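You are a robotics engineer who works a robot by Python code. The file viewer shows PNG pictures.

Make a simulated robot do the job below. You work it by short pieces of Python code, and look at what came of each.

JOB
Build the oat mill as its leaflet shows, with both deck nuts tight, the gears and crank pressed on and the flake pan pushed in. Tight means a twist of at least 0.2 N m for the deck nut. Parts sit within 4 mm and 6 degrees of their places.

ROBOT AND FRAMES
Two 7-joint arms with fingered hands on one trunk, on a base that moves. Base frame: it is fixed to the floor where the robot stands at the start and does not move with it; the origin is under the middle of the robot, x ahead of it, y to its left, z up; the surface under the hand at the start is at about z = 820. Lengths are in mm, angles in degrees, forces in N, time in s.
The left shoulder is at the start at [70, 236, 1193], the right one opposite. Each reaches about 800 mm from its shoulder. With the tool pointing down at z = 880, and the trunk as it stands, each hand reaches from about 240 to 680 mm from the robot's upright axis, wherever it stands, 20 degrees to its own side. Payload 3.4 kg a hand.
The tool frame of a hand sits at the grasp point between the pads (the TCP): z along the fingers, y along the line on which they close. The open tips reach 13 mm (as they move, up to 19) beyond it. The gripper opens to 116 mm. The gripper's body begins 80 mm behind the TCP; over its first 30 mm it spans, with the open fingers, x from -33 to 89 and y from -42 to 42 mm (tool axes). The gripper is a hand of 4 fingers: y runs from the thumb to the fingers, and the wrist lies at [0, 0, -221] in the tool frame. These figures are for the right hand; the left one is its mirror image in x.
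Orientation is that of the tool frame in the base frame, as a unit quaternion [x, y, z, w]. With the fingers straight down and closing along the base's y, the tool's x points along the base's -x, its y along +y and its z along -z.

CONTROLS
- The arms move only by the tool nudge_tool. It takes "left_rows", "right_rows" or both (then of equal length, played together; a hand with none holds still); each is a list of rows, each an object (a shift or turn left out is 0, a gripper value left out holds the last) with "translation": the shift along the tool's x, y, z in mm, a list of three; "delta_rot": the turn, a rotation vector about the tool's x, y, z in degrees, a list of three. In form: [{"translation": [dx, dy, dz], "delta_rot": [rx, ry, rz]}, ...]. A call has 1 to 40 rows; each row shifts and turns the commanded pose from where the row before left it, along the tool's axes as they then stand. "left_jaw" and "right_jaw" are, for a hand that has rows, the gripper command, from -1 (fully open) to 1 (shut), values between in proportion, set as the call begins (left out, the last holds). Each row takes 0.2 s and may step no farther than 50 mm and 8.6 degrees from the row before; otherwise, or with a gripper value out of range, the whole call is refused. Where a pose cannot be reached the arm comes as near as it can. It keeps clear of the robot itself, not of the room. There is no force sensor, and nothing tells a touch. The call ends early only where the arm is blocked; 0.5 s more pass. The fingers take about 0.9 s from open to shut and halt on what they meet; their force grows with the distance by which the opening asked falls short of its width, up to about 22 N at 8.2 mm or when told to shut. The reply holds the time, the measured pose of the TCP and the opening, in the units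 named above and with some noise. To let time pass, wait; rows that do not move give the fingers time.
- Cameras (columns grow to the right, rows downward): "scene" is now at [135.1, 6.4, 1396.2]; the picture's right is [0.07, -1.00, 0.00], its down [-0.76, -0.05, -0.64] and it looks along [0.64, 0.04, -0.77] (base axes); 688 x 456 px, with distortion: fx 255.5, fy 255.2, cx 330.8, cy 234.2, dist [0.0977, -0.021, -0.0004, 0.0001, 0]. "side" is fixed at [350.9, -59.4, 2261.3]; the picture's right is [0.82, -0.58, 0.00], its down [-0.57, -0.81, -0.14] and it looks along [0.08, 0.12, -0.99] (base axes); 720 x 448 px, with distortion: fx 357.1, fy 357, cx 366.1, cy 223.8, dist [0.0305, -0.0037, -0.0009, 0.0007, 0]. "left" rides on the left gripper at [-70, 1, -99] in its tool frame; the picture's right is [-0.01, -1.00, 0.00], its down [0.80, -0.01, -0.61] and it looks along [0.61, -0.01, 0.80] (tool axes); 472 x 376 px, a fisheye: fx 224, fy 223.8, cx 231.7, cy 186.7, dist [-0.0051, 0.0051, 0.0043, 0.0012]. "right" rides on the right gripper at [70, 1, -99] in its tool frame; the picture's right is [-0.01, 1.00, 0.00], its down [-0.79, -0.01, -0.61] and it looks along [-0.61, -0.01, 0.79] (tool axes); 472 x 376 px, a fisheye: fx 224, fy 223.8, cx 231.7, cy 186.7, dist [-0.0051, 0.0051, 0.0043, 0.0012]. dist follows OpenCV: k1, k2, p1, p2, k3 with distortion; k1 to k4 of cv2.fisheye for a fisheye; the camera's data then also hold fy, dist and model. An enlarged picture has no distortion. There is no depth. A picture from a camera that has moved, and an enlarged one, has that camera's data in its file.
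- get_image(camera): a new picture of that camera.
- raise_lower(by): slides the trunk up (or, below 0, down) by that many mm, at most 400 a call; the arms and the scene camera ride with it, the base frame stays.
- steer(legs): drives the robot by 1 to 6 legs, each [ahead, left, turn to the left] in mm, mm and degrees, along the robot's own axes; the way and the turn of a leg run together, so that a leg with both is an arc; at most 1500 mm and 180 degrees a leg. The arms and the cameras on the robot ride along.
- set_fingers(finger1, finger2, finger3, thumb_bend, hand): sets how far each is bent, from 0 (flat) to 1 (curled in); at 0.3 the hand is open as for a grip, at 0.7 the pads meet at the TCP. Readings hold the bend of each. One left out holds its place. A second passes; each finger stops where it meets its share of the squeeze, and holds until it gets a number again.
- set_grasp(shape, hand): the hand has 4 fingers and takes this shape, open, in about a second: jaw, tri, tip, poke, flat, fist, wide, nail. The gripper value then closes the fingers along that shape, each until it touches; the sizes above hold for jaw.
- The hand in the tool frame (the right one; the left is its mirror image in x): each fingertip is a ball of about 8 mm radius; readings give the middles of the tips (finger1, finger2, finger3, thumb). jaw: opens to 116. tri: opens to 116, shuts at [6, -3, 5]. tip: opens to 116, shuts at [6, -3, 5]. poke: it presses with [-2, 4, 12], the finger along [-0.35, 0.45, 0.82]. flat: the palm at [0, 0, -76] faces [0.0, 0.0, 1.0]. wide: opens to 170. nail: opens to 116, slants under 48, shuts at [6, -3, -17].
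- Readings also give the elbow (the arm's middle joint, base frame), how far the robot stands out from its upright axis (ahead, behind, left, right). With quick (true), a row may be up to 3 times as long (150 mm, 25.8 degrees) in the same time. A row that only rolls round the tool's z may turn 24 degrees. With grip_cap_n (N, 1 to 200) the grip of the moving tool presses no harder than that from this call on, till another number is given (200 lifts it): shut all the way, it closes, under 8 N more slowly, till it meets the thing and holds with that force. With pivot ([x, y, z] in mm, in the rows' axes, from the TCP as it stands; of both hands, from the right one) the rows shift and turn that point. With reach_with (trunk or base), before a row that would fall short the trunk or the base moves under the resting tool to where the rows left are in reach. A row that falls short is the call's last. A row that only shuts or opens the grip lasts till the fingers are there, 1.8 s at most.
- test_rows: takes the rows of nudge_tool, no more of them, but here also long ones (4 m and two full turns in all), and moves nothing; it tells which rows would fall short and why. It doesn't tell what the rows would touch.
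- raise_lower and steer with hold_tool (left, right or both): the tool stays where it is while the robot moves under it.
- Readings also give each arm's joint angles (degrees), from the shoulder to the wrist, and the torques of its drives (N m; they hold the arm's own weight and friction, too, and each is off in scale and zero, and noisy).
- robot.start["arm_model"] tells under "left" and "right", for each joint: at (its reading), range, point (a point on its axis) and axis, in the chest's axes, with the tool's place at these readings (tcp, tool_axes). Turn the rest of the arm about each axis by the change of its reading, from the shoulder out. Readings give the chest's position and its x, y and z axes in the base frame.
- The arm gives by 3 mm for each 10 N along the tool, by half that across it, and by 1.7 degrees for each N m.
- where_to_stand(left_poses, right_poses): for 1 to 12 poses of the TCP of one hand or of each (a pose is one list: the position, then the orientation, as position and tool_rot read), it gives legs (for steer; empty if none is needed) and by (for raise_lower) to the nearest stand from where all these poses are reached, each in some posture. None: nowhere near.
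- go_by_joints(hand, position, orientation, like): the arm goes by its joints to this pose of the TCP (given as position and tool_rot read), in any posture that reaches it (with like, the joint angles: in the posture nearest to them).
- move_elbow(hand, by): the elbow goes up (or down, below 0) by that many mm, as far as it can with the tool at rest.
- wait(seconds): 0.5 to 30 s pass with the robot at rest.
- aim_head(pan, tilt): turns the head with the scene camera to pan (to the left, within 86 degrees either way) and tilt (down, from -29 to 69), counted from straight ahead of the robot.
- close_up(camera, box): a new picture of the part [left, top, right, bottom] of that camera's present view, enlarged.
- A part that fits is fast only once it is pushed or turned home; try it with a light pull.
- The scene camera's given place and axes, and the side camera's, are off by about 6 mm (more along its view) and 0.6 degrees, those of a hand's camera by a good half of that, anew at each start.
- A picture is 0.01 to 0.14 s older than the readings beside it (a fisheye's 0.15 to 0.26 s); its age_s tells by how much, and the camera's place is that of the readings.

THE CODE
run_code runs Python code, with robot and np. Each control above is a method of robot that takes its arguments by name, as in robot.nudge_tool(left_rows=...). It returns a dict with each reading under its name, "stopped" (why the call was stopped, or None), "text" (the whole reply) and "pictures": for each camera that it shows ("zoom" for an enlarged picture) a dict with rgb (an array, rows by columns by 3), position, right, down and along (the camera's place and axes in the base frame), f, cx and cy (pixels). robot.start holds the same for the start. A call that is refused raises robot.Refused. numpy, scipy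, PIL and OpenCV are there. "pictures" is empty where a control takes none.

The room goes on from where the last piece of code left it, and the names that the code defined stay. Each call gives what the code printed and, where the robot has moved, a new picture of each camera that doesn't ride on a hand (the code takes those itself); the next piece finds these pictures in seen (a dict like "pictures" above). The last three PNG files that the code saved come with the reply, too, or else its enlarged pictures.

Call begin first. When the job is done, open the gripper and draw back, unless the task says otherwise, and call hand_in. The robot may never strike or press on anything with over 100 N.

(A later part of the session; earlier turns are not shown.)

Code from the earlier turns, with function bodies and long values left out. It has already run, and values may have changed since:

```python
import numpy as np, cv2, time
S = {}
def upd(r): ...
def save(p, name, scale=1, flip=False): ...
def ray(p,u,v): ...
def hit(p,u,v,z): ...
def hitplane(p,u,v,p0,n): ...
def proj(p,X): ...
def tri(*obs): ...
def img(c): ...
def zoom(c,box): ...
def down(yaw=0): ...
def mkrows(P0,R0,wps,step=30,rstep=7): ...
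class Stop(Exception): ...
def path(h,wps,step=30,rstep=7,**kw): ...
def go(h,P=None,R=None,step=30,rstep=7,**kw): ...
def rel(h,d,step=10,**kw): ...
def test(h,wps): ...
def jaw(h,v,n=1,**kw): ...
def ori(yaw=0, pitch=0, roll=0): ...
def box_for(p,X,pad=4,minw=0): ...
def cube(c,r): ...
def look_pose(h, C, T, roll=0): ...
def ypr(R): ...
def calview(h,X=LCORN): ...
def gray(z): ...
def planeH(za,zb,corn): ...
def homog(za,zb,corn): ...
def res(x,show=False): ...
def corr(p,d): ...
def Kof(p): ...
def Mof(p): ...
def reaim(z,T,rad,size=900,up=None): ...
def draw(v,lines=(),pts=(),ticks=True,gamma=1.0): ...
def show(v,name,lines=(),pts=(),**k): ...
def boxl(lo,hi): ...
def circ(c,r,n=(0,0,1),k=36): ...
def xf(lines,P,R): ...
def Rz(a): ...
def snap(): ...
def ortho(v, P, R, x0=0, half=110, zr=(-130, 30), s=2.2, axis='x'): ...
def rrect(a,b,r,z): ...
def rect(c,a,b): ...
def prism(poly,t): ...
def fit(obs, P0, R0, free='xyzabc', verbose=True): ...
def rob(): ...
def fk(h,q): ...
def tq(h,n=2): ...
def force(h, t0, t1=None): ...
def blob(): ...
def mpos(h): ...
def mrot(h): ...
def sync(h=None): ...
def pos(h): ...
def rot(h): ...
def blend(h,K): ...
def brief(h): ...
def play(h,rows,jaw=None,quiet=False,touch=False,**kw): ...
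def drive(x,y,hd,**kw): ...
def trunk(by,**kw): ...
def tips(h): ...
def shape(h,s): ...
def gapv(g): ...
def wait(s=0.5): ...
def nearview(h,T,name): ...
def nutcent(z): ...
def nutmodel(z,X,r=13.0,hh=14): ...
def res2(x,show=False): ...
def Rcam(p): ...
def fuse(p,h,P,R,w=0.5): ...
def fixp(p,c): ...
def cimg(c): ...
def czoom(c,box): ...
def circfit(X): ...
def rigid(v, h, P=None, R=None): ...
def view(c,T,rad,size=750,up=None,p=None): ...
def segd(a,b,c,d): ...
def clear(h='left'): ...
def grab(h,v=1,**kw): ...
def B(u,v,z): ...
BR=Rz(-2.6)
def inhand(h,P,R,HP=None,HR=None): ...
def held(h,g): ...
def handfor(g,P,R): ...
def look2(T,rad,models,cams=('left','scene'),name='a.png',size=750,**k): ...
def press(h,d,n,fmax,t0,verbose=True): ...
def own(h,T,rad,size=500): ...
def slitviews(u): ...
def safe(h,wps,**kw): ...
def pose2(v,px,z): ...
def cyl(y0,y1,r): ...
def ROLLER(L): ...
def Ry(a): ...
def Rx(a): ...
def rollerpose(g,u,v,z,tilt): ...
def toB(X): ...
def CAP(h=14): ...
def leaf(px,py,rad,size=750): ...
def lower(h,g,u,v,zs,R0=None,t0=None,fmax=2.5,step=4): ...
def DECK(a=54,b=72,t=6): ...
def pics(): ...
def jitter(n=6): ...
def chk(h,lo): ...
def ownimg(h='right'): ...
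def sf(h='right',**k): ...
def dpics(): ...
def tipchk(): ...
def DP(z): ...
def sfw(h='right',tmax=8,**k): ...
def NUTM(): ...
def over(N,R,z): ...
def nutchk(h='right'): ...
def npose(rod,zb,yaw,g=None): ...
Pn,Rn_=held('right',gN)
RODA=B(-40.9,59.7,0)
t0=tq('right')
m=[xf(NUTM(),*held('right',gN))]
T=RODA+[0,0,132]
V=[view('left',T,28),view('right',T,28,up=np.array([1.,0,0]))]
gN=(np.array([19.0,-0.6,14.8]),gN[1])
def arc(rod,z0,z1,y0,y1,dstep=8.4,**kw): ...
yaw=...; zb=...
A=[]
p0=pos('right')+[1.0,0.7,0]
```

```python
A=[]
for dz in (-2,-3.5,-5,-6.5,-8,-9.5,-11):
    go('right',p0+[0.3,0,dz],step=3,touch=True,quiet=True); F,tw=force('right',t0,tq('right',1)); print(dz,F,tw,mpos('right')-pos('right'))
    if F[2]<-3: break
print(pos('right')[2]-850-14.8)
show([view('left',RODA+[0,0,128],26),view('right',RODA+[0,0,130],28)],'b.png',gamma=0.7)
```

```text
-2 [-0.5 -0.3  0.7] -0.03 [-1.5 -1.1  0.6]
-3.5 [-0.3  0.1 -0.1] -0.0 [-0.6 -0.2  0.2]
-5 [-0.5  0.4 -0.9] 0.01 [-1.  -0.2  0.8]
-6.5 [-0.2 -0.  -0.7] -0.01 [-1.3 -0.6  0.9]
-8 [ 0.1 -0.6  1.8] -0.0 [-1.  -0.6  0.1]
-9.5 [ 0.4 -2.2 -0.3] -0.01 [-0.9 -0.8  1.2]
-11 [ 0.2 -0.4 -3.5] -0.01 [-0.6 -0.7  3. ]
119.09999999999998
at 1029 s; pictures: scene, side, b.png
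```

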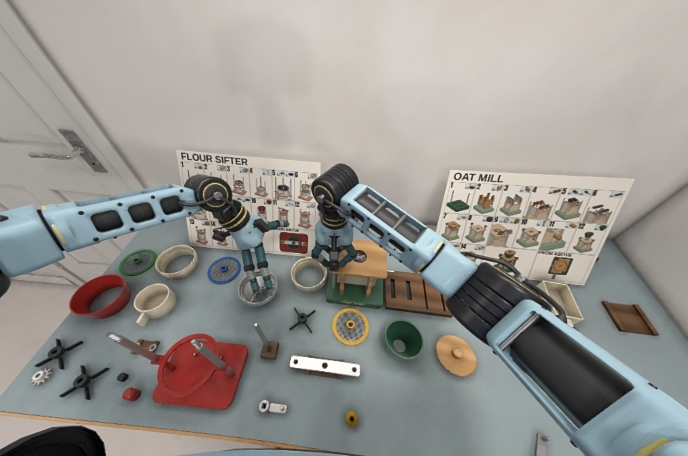

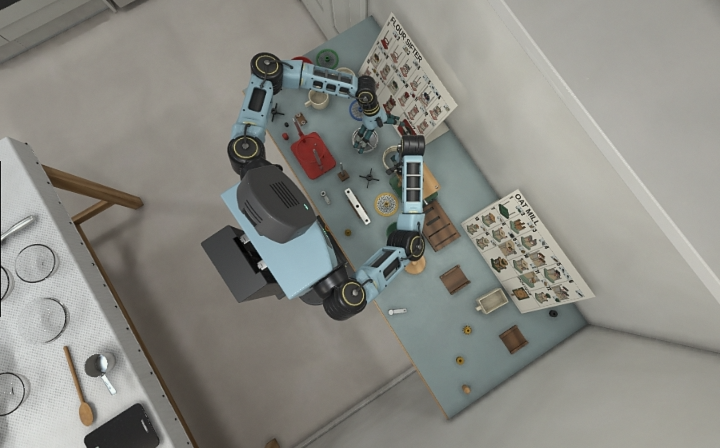

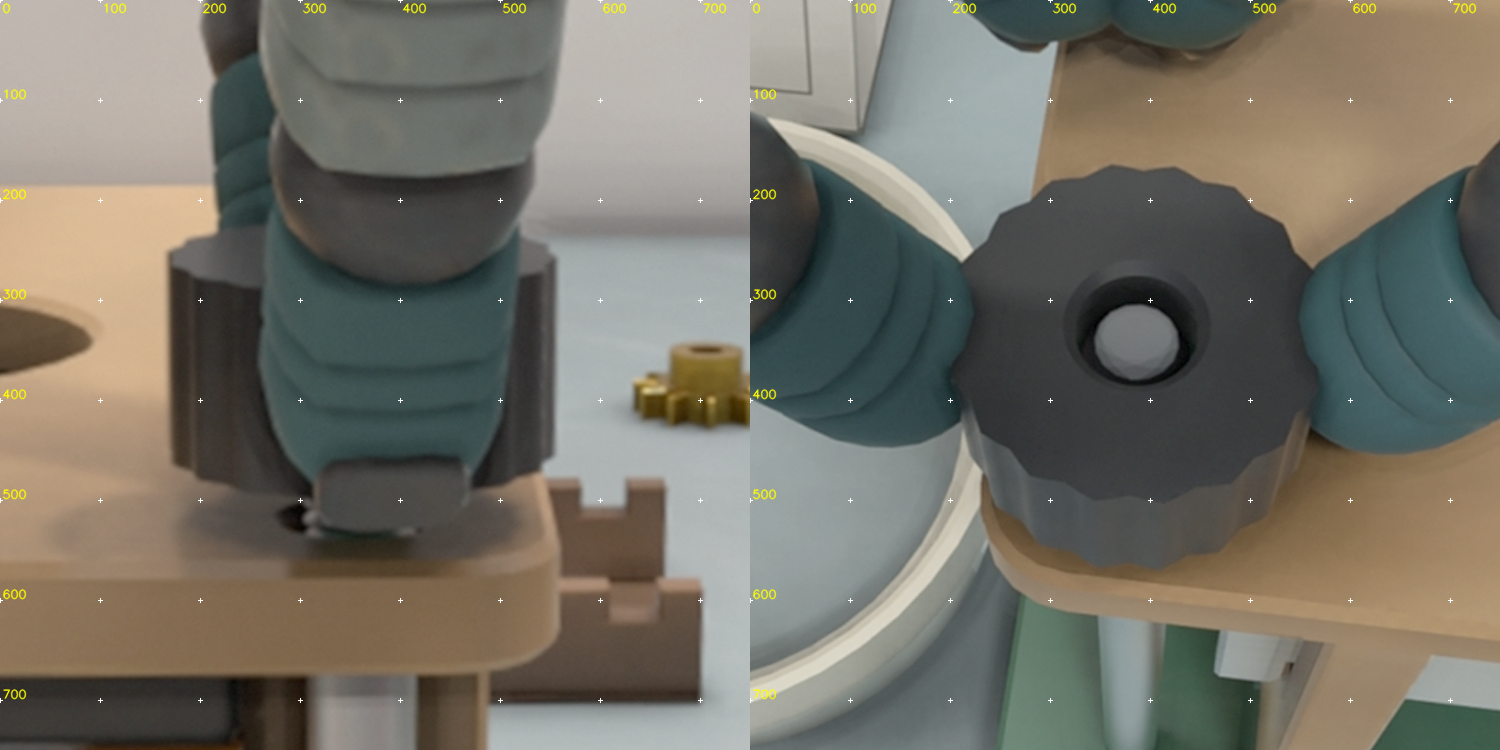

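```python
RODA=B(-40.4,59.9,0); gN=(np.array([19.0,-0.3,15.3]),gN[1])
def twist(t0,t1,rod):
    F,tw=force('right',t0,t1); r=(pos('right')-rod)[:2]/1000
    return F,tw,round(tw-(r[0]*F[1]-r[1]*F[0]),2)   # last: clockwise twist about the rod
def release(g=40):
    jaw('right',gapv(g),n=2,touch=True,quiet=True); t=np.array(S['right_fingertips']); assert t[0,1]-t[3,1]>50,t
def back(rod,zb,y0,y1):
    n=int(np.ceil(abs(y1-y0)/8.4)); wps=[npose(rod,zb,y0+(y1-y0)*i/n) for i in range(0,n+1)]
    path('right',wps,step=50,rstep=8.6,quiet=True)
def nutz(rod,zb,size=375): return draw(view('left',rod+[0,0,126],22,size),gamma=0.7)
release(); zb=121.3
back(RODA,zb+1,3.4,310); go('right',*npose(RODA,zb,310),touch=True,quiet=True); t0=tq('right',3); print(S['right_joint angles'])
A=[nutz(RODA,zb)]
grab('right',grip_cap_n=14); print(twist(t0,tq('right',1),RODA))
yaw=310; zb-=0.8
for k in range(4):
    arc(RODA,zb,zb-0.3,yaw,yaw-80); yaw-=80; zb-=0.3
    t1=tq('right',2); print(round(yaw),twist(t0,t1,RODA),mpos('right')-pos('right'),nutchk(),np.round(S['right_joint angles'][6]))
    A.append(nutz(RODA,zb))
    if twist(t0,t1,RODA)[1]>0.2: break
release(); A.append(nutz(RODA,zb))
save(np.vstack([np.hstack(A[:3]),np.hstack((A[3:]+A[-1:]*3)[:3])]),'a.png')
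```

```text
[76.9, 10.8, -90.5, 76.4, -102.0, 83.8, -154.0]
gap 15.2 [[19.0, 18.0, 3.6], [-19.2, 6.0, 3.3], [-18.3, -4.7, 4.3], [19.3, -18.0, 4.3]] meas-p [-0.2  0.3  1. ]
(array([1. , 0.7, 1.9]), 0.01, np.float64(-0.01))
230 (array([1.7, 0.8, 1.5]), 0.02, np.float64(0.0)) [-0.4  1.   0.4] 36.0 -70.0
150 (array([-0. , -1.3,  1.4]), 0.05, np.float64(0.03)) [-0.6  0.1  0.4] 36.0 9.0
70 (array([-2.7, -0.1,  0.9]), 0.07, np.float64(0.02)) [-1.2 -0.2  0. ] 37.1 82.0
-10 (array([-1.3,  0.8,  2.7]), 0.0, np.float64(-0.01)) [-0.   1.3 -0.2] 35.5 155.0
at 1059 s; pictures: scene, side, a.png
```

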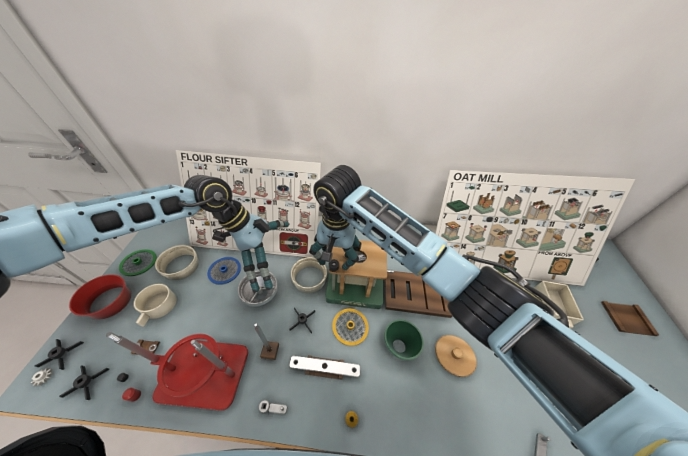

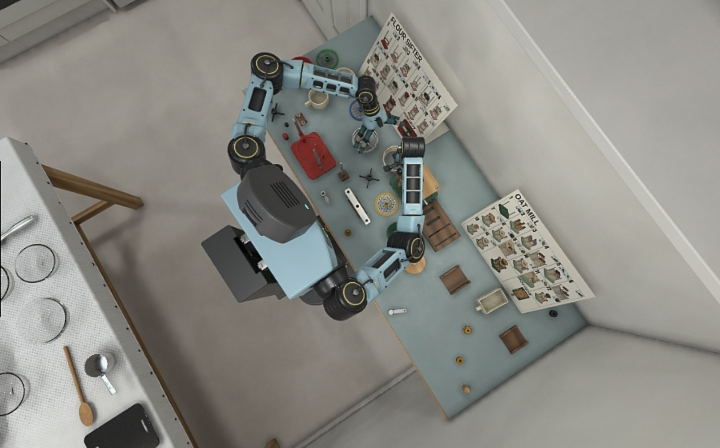

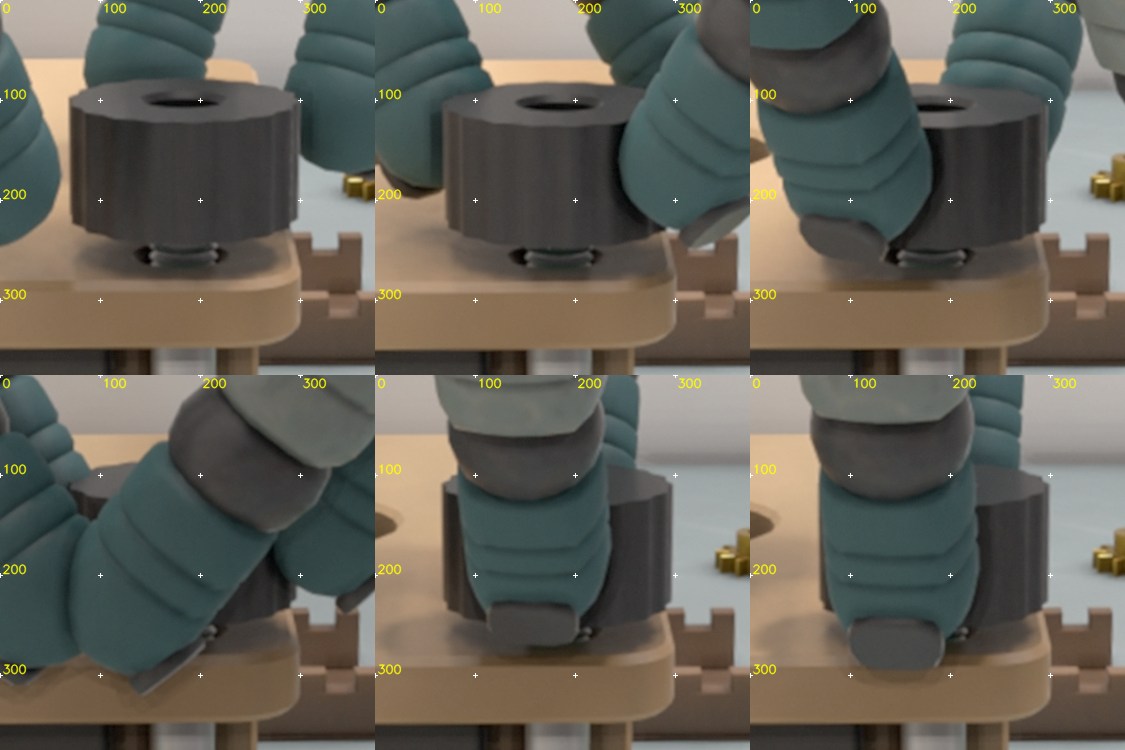

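```python
def stroke(rod,zb,y0,y1,chunk,cap,lim=0.15,pitch=1.5,start=None):
    back(rod,zb+1,start,y0); go('right',*npose(rod,zb,y0),touch=True,quiet=True); t0=tq('right',3)
    im=nutz(rod,zb)
    grab('right',grip_cap_n=cap); yaw=y0; hitlim=False
    while yaw>y1+1:
        d=min(chunk,yaw-y1); arc(rod,zb,zb-pitch*d/360,yaw,yaw-d); yaw-=d; zb-=pitch*d/360
        r=twist(t0,tq('right',2),rod); print(round(yaw),r,mpos('right')-pos('right'),nutchk(),np.round(S['right_joint angles'][6]))
        if r[2]>lim: hitlim=True; break
    return yaw,zb,t0,hitlim,im
yaw,zb,t0,hl,i1=stroke(RODA,119.2,310,-10,80,14,start=-10)
A=[i1]
if not hl:
    release(); yaw,zb,t0,hl,i2=stroke(RODA,118.0,310,-10,25,200,start=-10); A.append(i2)
A.append(nutz(RODA,zb)); print(yaw,zb,hl)
save(np.hstack(A),'a.png')
```

```text
gap 14.3 [[19.0, 17.6, 4.2], [-19.0, 7.9, 3.9], [-19.1, -4.5, 5.1], [18.3, -19.3, 4.3]] meas-p [ 1.7 -1.6  0.7]
230 (array([6.2, 4.4, 0.9]), 0.1, np.float64(0.06)) [ 0.  -2.1 -0.3] 36.9 -70.0
150 (array([ 8.3, -2.9,  1.8]), -0.03, np.float64(-0.0)) [-2.2  0.9 -1.2] 36.9 9.0
70 (array([-0.1, -6.2,  2.2]), -0.03, np.float64(0.01)) [1.3 2.2 0.3] 35.9 82.0
-10 (array([-3.9, -0.6,  2.4]), -0.01, np.float64(0.01)) [ 2.8 -0.4  0.7] 34.8 155.0
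gap 15.6 [[18.7, 18.5, 4.1], [-18.3, 4.5, 2.6], [-18.7, -4.4, 2.2], [19.0, -18.7, 3.8]] meas-p [-0.   0.4 -0.3]
285 (array([ 1.3, -0.2,  1.6]), 0.04, np.float64(0.02)) [-0.7 -0.1 -1.1] 37.2 -128.0
260 (array([1.7, 1.2, 3.5]), 0.04, np.float64(0.01)) [-0.2  0.2  0.1] 37.2 -102.0
235 (array([0. , 0.8, 1.6]), 0.04, np.float64(0.05)) [-0.8 -0.6 -0.8] 37.2 -76.0
210 (array([ 2.2, -0.5,  1.3]), 0.03, np.float64(-0.0)) [-1.2  0.1 -1.8] 37.2 -50.0
185 (array([ 2.6, -0.6,  2.4]), 0.08, np.float64(0.06)) [ 0.3  0.7 -1.1] 37.2 -25.0
160 (array([ 1.1, -0.5,  0.9]), 0.04, np.float64(0.04)) [-1.   1.2 -0.5] 37.2 -0.0
135 (array([ 1.2, -0.7,  0.6]), 0.03, np.float64(0.04)) [-0.4  1.3 -1.2] 37.2 23.0
110 (array([ 2.1, -0.6,  1.5]), 0.0, np.float64(0.03)) [ 1.2  1.7 -1.1] 37.2 46.0
85 (array([0.8, 0.4, 1.4]), 0.02, np.float64(0.03)) [-0.2  0.6 -1.1] 37.2 68.0
60 (array([-0.6, -1.5,  1.5]), 0.0, np.float64(0.0)) [ 0.6  0.5 -0.8] 37.2 91.0
35 (array([ 1.5, -1.3,  4.7]), -0.01, np.float64(0.03)) [0.5 0.5 0.9] 37.2 114.0
10 (array([-0.4,  0.1,  3.3]), 0.03, np.float64(0.03)) [ 0.3  0.5 -0. ] 37.2 136.0
-10 (array([ 1.2, -1. ,  5.3]), -0.02, np.float64(-0.0)) [ 0.2  0.1 -0.4] 37.2 155.0
-10 116.66666666666661 False
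at 1130 s; pictures: scene, side, a.png
```

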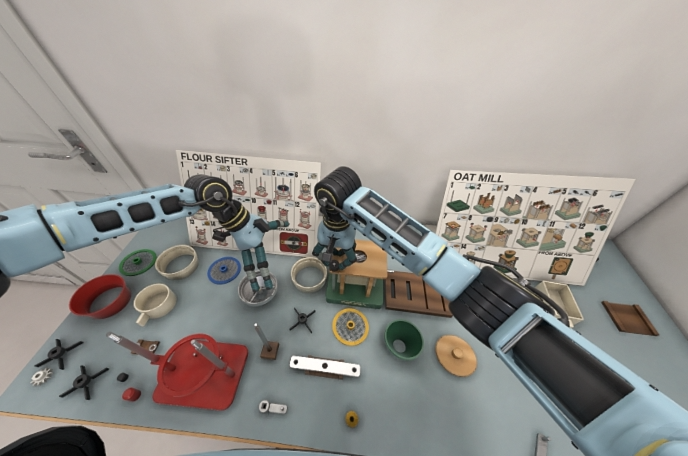

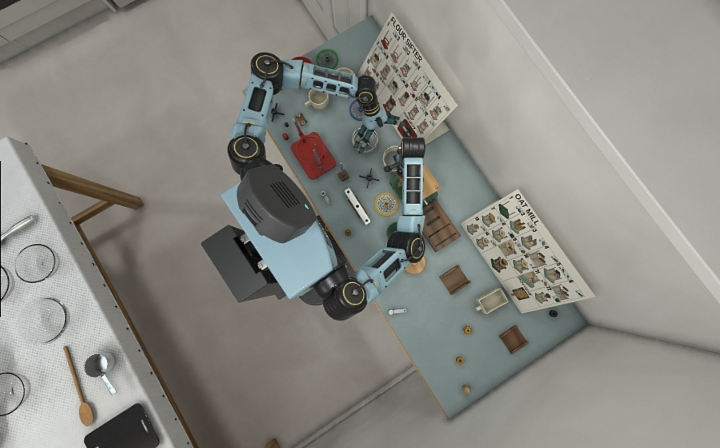

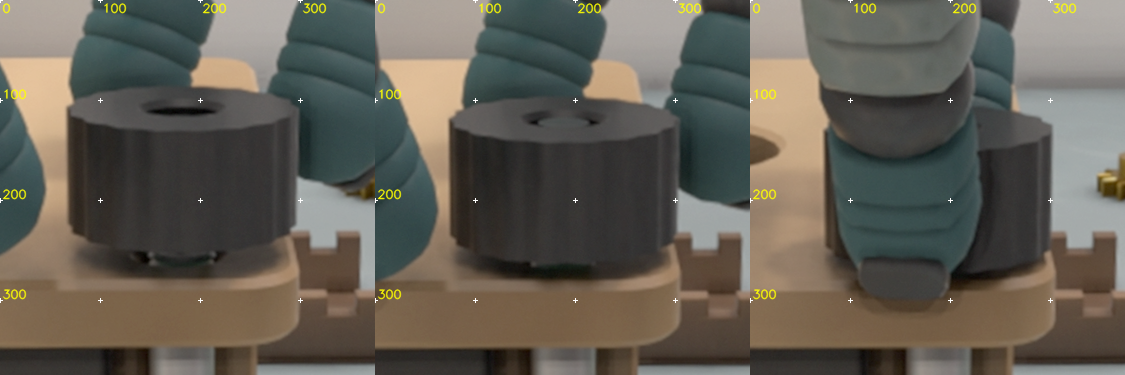

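```python
release()
yaw,zb,t0,hl,i2=stroke(RODA,116.9,200,60,10,200,lim=0.17,pitch=0.7,start=-10)
print(yaw,zb,hl)
save(np.hstack([i2,nutz(RODA,zb)]),'a.png')
```

```text
gap 14.3 [[19.2, 17.3, 4.3], [-18.5, 3.9, 4.2], [-18.5, -5.4, 4.1], [17.8, -17.7, 4.9]] meas-p [ 0.5  1.6 -0.2]
190 (array([-1.4, -2.5,  1.2]), 0.06, np.float64(0.02)) [ 0.3  1.2 -1.3] 35.0 -30.0
180 (array([ 0.2, -2.2,  0.7]), 0.09, np.float64(0.05)) [-0.5 -0.7 -0.9] 35.0 -20.0
170 (array([0.3, 0. , 0.4]), 0.06, np.float64(0.06)) [ 0.9  1.3 -0.2] 35.5 -10.0
160 (array([-0.7,  0.7,  1. ]), 0.03, np.float64(0.04)) [-0.5  0.4 -0.5] 35.5 0.0
150 (array([-0.4,  0.6,  1. ]), 0.02, np.float64(0.03)) [-1.4 -0.3 -0.7] 35.5 9.0
140 (array([0.7, 2.5, 0.5]), -0.0, np.float64(0.05)) [-0.1  0.3 -1.6] 35.5 18.0
130 (array([0.9, 3.1, 1.4]), 0.01, np.float64(0.06)) [ 0.9 -0.4 -1. ] 34.6 28.0
120 (array([1. , 2.6, 0.7]), -0.02, np.float64(0.02)) [ 0.5 -0.6 -1.5] 34.6 37.0
110 (array([1.7, 2.3, 1.1]), -0.0, np.float64(0.05)) [ 0.1  1.1 -1.4] 34.6 46.0
100 (array([2. , 2.7, 1. ]), -0.02, np.float64(0.03)) [-0.1  1.4 -1.2] 34.6 56.0
90 (array([1.4, 3.1, 1.2]), 0.01, np.float64(0.04)) [-0.2  0.2 -1.1] 35.0 65.0
80 (array([1.4, 3.8, 0.3]), 0.02, np.float64(0.03)) [ 0.6  0.3 -0.1] 35.0 74.0
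70 (array([4.2, 4. , 0.5]), -0.04, np.float64(0.01)) [-0.6  0.6 -0.8] 35.2 82.0
60 (array([2.6, 2.6, 3.2]), -0.03, np.float64(-0.01)) [ 0.  -0.1  0.3] 35.4 92.0
60 116.62777777777777 False
at 1171 s; pictures: scene, side, a.png
```

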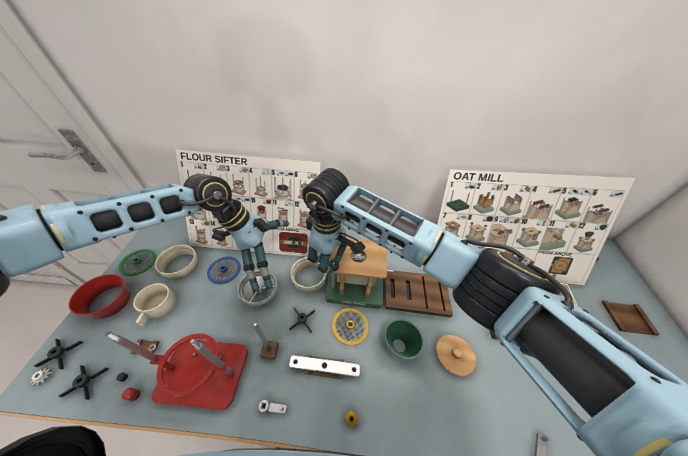

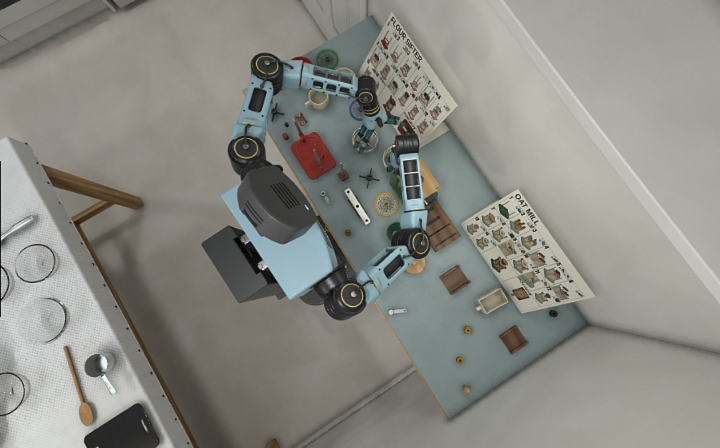

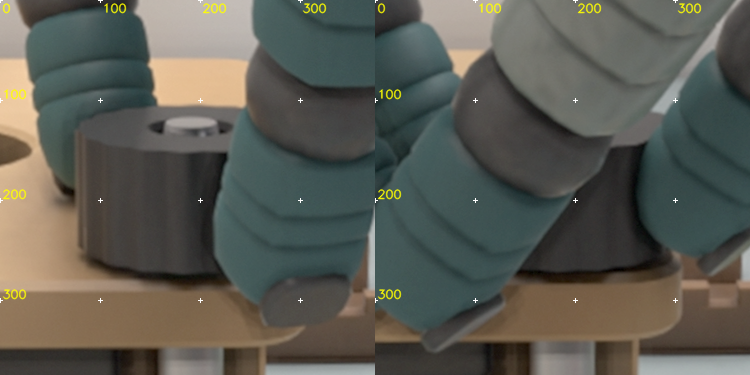

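```python
def ownnut(size=375):
    v=view('right',RODA+[0,0,128],20,size,up=-rot('right').apply([1.,0,0])); return draw(v,gamma=0.6)
def more(rod,yaw,zb,t0,d,n,lim,pitch=1.0,pic=True):
    A=[ownnut()] if pic else []
    for k in range(n):
        arc(rod,zb,zb-pitch*d/360,yaw,yaw-d); yaw-=d; zb-=pitch*d/360
        r=twist(t0,tq('right',2),rod); print(round(yaw),r,mpos('right')-pos('right'),nutchk(),np.round(S['right_joint angles'][6]),'dyaw',(mrot('right')*rot('right').inv()).as_rotvec(degrees=True)[2].round(2))
        if pic: A.append(ownnut())
        if r[2]>lim: break
    return yaw,zb,A
def grid(A,name,n=4):
    A=A+[np.zeros_like(A[0])]*((-len(A))%n); save(np.vstack([np.hstack(A[i:i+n]) for i in range(0,len(A),n)]),name)
yaw,zb,A=more(RODA,yaw,zb,t0,10,7,0.17)
grid(A,'a.png')
```

```text
50 (array([3.3, 3.1, 3.2]), -0.0, np.float64(0.01)) [-0.7 -0.4  1. ] 35.7 101.0 dyaw -0.31
40 (array([2.3, 2. , 1.1]), 0.05, np.float64(0.05)) [-0.2  0.6 -0.7] 34.9 109.0 dyaw -0.01
30 (array([3.6, 3.7, 1.3]), 0.04, np.float64(0.01)) [-0.2 -0.1 -0.9] 35.2 118.0 dyaw -0.34
20 (array([4.2, 2. , 3.8]), 0.03, np.float64(0.02)) [ 1.   1.3 -1.5] 35.2 127.0 dyaw 0.15
10 (array([2.7, 2. , 1.6]), 0.07, np.float64(0.04)) [-0.4  0.5 -1.6] 34.7 137.0 dyaw -0.24
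0 (array([3.2, 3.4, 1.5]), 0.15, np.float64(0.09)) [-0.7 -0.4 -0.7] 36.1 146.0 dyaw -0.23
-10 (array([2.5, 1.7, 3.7]), 0.08, np.float64(0.04)) [-0.5  0.7 -0.7] 36.1 155.0 dyaw -0.1
at 1185 s; pictures: scene, side, a.png
```

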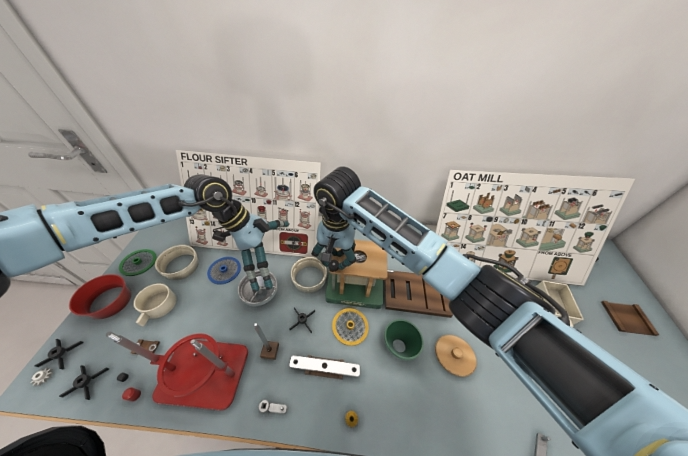

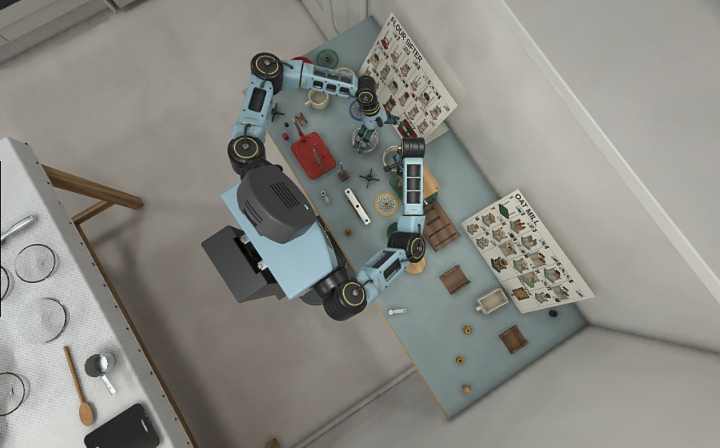

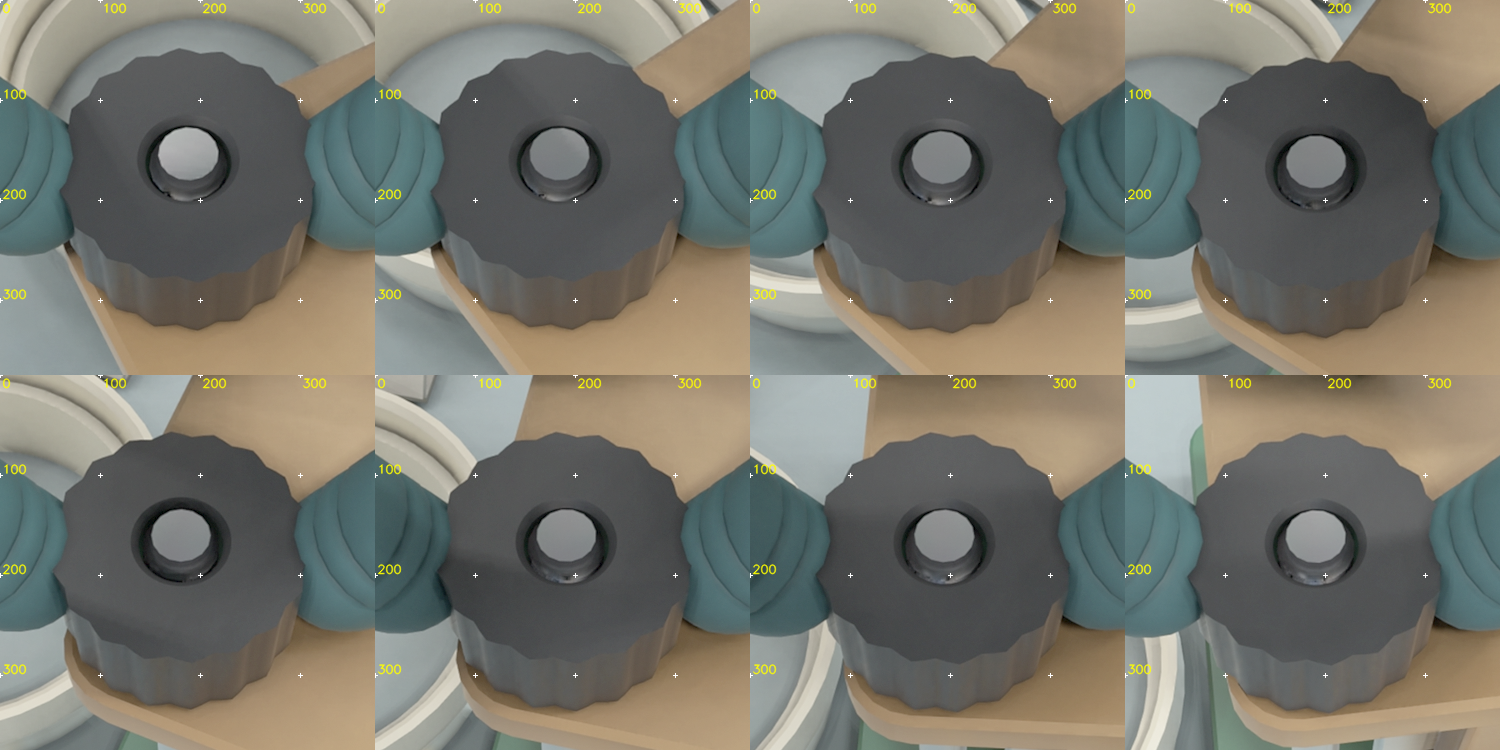

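```python
release()
RODA=RODA+[-0.5,-0.3,0]
yaw,zb,t0,hl,i2=stroke(RODA,116.6,200,190,10,200,lim=0.17,pitch=0.7,start=-10)
yaw,zb,A=more(RODA,yaw,zb,t0,10,11,0.2,pitch=0.7)
grid(A,'a.png'); save(i2,'b.png')
```

```text
gap 16.5 [[19.0, 16.0, 3.4], [-19.5, 5.6, 4.0], [-18.5, -4.4, 3.8], [18.9, -19.5, 3.8]] meas-p [ 0.2 -1.  -1.3]
190 (array([-0.8,  0.4,  1.5]), 0.02, np.float64(0.03)) [ 1.3 -0.2 -1.1] 35.5 -29.0
180 (array([1.6, 0.3, 1.5]), 0.04, np.float64(0.05)) [-0.1 -0.7 -1.2] 35.5 -20.0 dyaw -0.11
170 (array([0.5, 0.7, 1. ]), 0.05, np.float64(0.07)) [ 0.9  0.  -1. ] 36.0 -10.0 dyaw -0.1
160 (array([0.7, 0.5, 1. ]), 0.01, np.float64(0.02)) [ 0.4 -0.1 -1.4] 36.0 -0.0 dyaw -0.04
150 (array([1.2, 1.3, 0.9]), -0.04, np.float64(-0.01)) [ 0.  -0.9 -0.8] 36.8 9.0 dyaw -0.27
140 (array([ 1.7, -0.2,  1.7]), -0.01, np.float64(0.01)) [ 0.6 -1.1 -0.8] 36.8 19.0 dyaw 0.01
130 (array([2.5, 0.8, 0.8]), 0.03, np.float64(0.08)) [-0.3 -0.4 -0.6] 35.9 28.0 dyaw 0.1
120 (array([2.4, 0.2, 1. ]), 0.01, np.float64(0.05)) [ 0.  -0.6 -0.1] 35.8 37.0 dyaw -0.41
110 (array([2. , 0.6, 1.6]), -0.03, np.float64(0.01)) [ 0.   0.2 -0.2] 35.8 46.0 dyaw -0.21
100 (array([ 3. , -0.2,  1.8]), -0.05, np.float64(0.0)) [-0.4  0.4 -1. ] 36.2 55.0 dyaw -0.18
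90 (array([3.7, 0.1, 1.7]), -0.02, np.float64(0.05)) [ 0.3  0.1 -0.9] 36.2 64.0 dyaw -0.16
80 (array([3.8, 1.6, 1.6]), -0.01, np.float64(0.06)) [-0.2  0.7 -1.3] 35.9 73.0 dyaw -0.14
at 1221 s; pictures: scene, side, a.png, b.png
```

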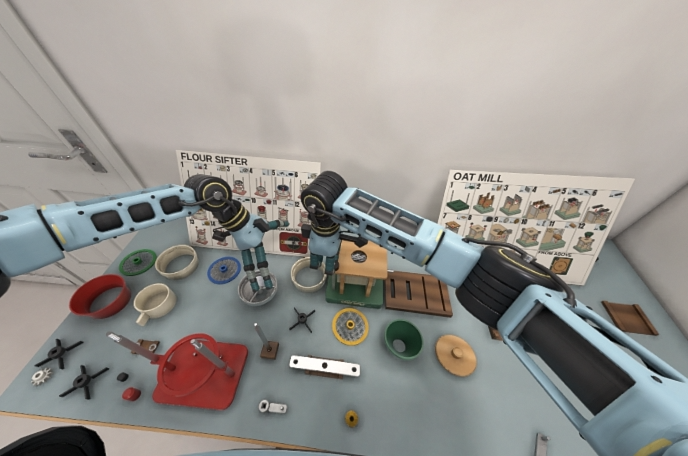

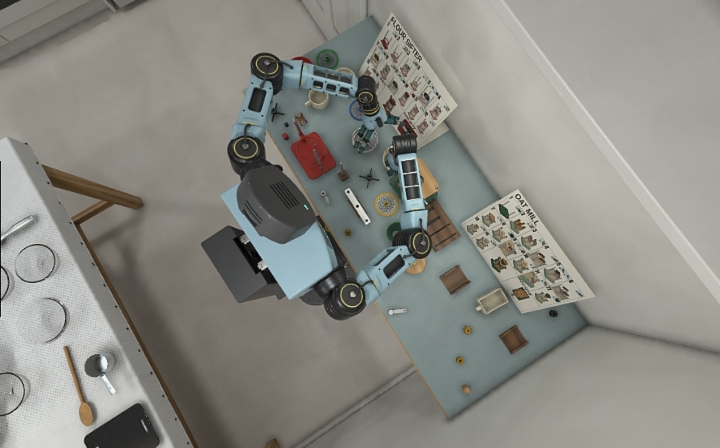

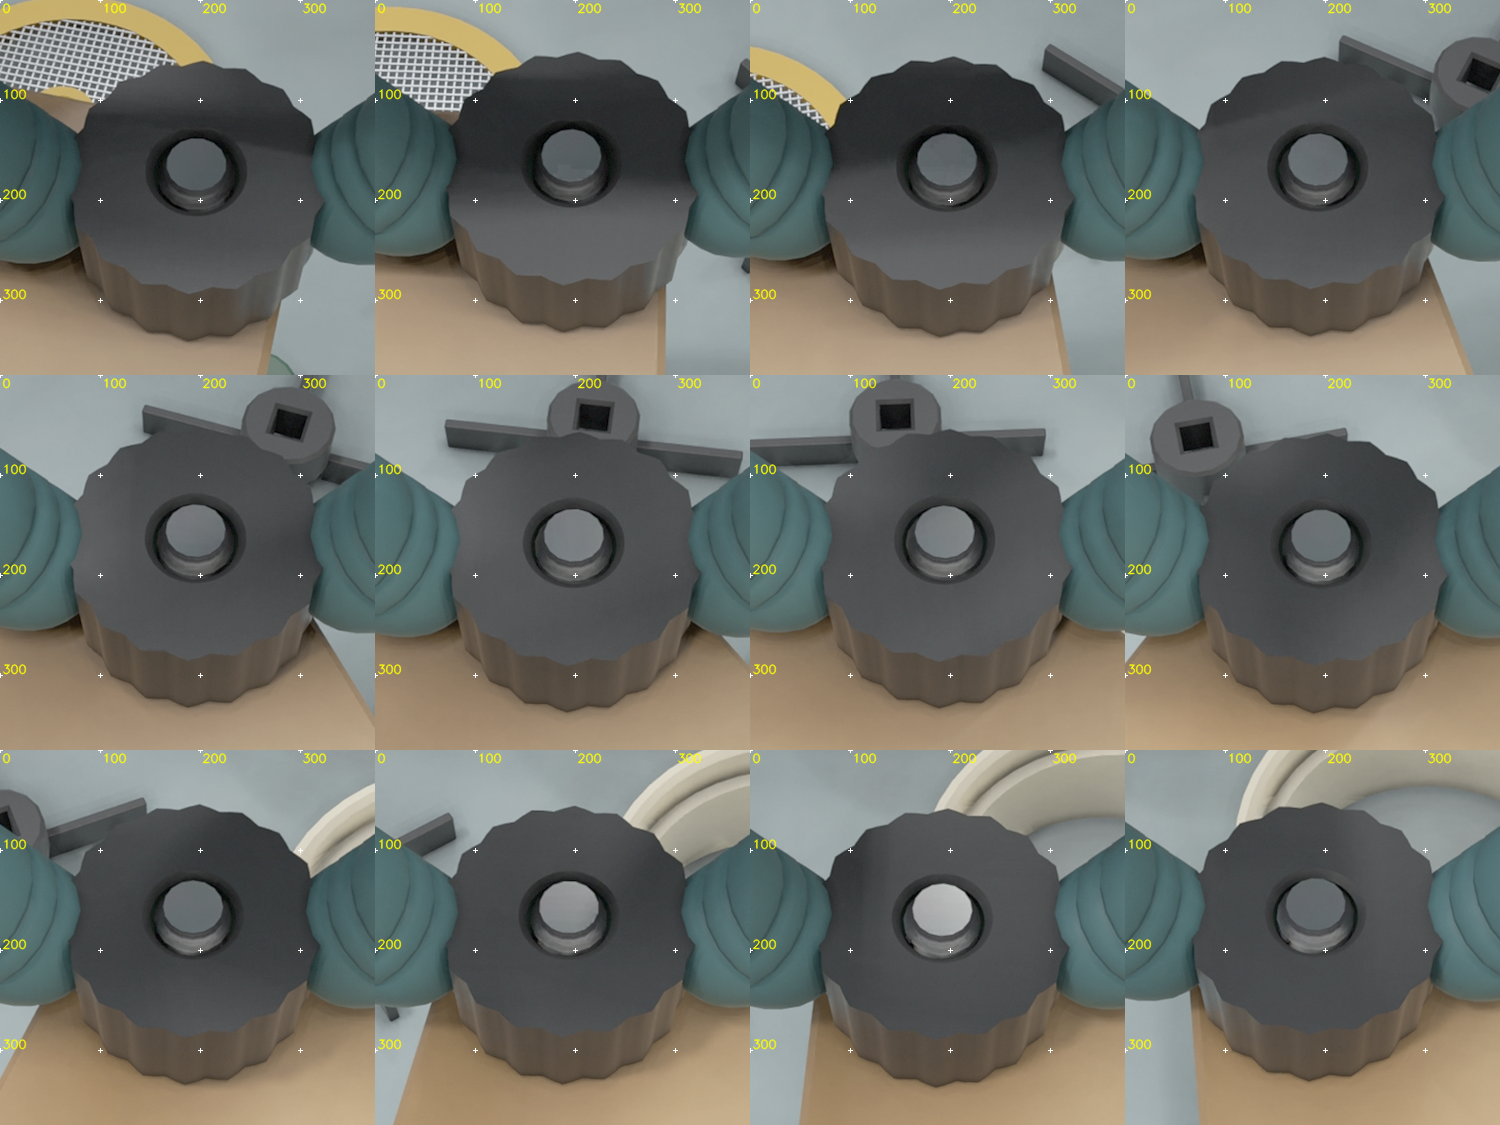

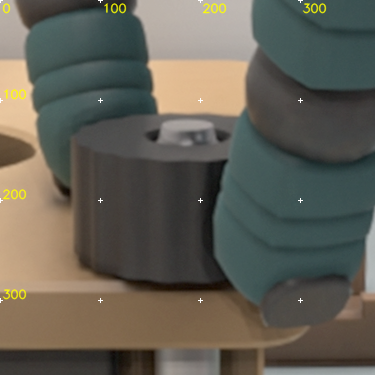

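```python
yaw,zb,A=more(RODA,yaw,zb,t0,15,6,0.17,pitch=0.7)
hl=yaw>-9
if not hl:
    release(); RODA=RODA+[-0.5,0,0]
    yaw,zb,t0,hl,i2=stroke(RODA,116.4,290,-10,15,200,lim=0.17,pitch=0.5,start=yaw)
print(yaw,zb,hl)
save(np.hstack([i2,nutz(RODA,zb),ownnut()]),'b.png')
```

```text
65 (array([3.1, 0. , 1.5]), -0.03, np.float64(0.02)) [ 0.1  0.3 -0.7] 35.9 87.0 dyaw -0.16
50 (array([ 3.2, -0.7,  1.7]), -0.01, np.float64(0.04)) [-0.3  0.9 -0.6] 35.9 100.0 dyaw -0.1
35 (array([ 0.7, -2.1,  1.8]), 0.01, np.float64(0.05)) [ 0.4  1.9 -1.5] 35.9 114.0 dyaw 0.06
20 (array([ 0.5, -2.3,  1.4]), -0.02, np.float64(0.03)) [ 0.4  2.8 -0.5] 35.9 128.0 dyaw -0.19
5 (array([ 0.8, -3.6,  1.8]), 0.0, np.float64(0.07)) [ 0.3  1.4 -0. ] 35.9 142.0 dyaw -0.3
-10 (array([ 0.2, -3.3,  1.5]), 0.02, np.float64(0.08)) [0.7 1.7 0.1] 34.5 155.0 dyaw 0.02
gap 15.1 [[18.1, 18.7, 4.3], [-18.5, 4.1, 3.8], [-19.3, -6.0, 3.7], [18.3, -17.3, 3.9]] meas-p [-0.6  1.1  0. ]
275 (array([ 0. , -2.7,  1.9]), 0.02, np.float64(0.02)) [-0.5  1.1  0.1] 36.0 -117.0
260 (array([-0.5, -2.4,  1.4]), 0.05, np.float64(0.05)) [ 1.2  1.7 -0.8] 36.0 -101.0
245 (array([-1.2, -3.5,  2.2]), 0.08, np.float64(0.07)) [-0.1  1.9 -0.8] 36.0 -86.0
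230 (array([-1.9, -3. ,  2. ]), 0.05, np.float64(0.04)) [-0.6  1.8  0.1] 36.0 -70.0
215 (array([-2.2, -3.7,  2.1]), 0.12, np.float64(0.09)) [0.8 1.7 0.3] 36.0 -55.0
200 (array([-2.7, -4.2,  2.6]), 0.13, np.float64(0.07)) [ 0.4  1.  -1.6] 35.7 -40.0
185 (array([-2.3, -2.7,  1.8]), 0.12, np.float64(0.07)) [1.9 0.8 0.4] 35.7 -24.0
170 (array([-4.8, -3.3,  1.7]), 0.14, np.float64(0.06)) [ 0.9  1.9 -1.2] 35.7 -10.0
155 (array([-3.7, -2.3,  1.9]), 0.14, np.float64(0.07)) [ 1.7 -0.7 -2.1] 36.4 4.0
140 (array([-4.4, -1.8,  1.3]), 0.1, np.float64(0.02)) [ 1.5  0.7 -0.5] 36.4 19.0
125 (array([-5.3,  0.1,  2. ]), 0.13, np.float64(0.05)) [-0.4  0.2 -0.6] 36.4 33.0
110 (array([-5.4, -1.2,  1.1]), 0.14, np.float64(0.04)) [ 1.   1.4 -1.4] 36.4 47.0
95 (array([-3.6,  0.7,  0.8]), 0.16, np.float64(0.09)) [ 1.   0.3 -0.6] 36.4 60.0
80 (array([-3.6,  0.1,  3.4]), 0.13, np.float64(0.06)) [ 0.6  0.5 -0.2] 36.4 73.0
65 (array([-3.6,  1.8,  1.2]), 0.11, np.float64(0.03)) [ 0.7 -0.6 -0.8] 36.4 87.0
50 (array([-2. ,  2.5,  3.7]), 0.11, np.float64(0.05)) [ 1.  -0.1 -0.8] 36.4 100.0
35 (array([-1.4,  2.5,  3.8]), 0.15, np.float64(0.1)) [-0.1 -0.1  0.3] 36.0 114.0
20 (array([-1.9,  3. ,  1.7]), 0.16, np.float64(0.09)) [ 1.1 -0.1 -0. ] 36.0 128.0
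5 (array([0.8, 2.8, 2.3]), 0.38, np.float64(0.33)) [-0.2  1.6 -0.5] 36.7 141.0
5 116.00416666666676 True
at 1286 s; pictures: scene, side, b.png
```

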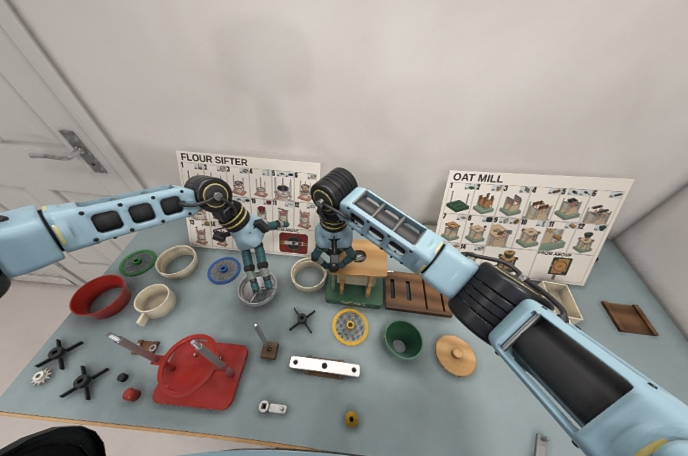

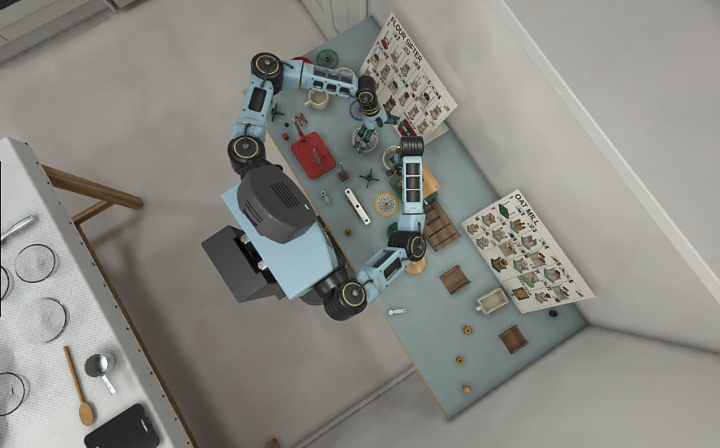

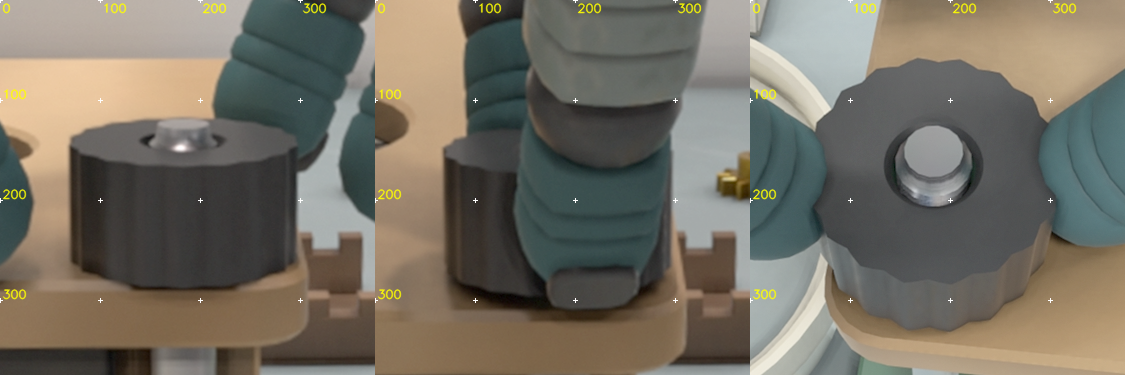

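```python
yaw,zb,A=more(RODA,yaw,zb,t0,3,3,0.42,pitch=0)
print(twist(t0,tq('right',4),RODA))
release(); print(twist(t0,tq('right',4),RODA))
go('right',pos('right')+[0,0,45],step=10,quiet=True)
safe('right',[([640,-60,1040],ori(90))],quiet=True)
grid(A,'b.png')
m=[xf(DECK(56,72),B(1.3,0,117),BR)]
V=[view('left',B(0,20,105),85),view('scene',B(0,0,105),100)]
show(V[:2],'a.png',m); show(view('right',B(0,-40,105),85),'c.png',m)
```

```text
2 (array([-7. ,  2. ,  1.4]), 0.2, np.float64(0.16)) [3.1 1.6 1.8] 36.9 144.0 dyaw 0.06
-1 (array([-8.2,  2. ,  1.7]), 0.24, np.float64(0.2)) [ 2.4  1.7 -0. ] 36.9 147.0 dyaw 0.08
-4 (array([-7.7,  2.2,  1.5]), 0.23, np.float64(0.2)) [2.8 1.3 1.2] 36.9 150.0 dyaw 0.22
(array([-7.5,  2.3,  2.2]), 0.24, np.float64(0.2))
(array([ 0.1, -0.7, -2.1]), -0.03, np.float64(-0.02))
at 1302 s; pictures: scene, side, b.png, a.png, c.png
```

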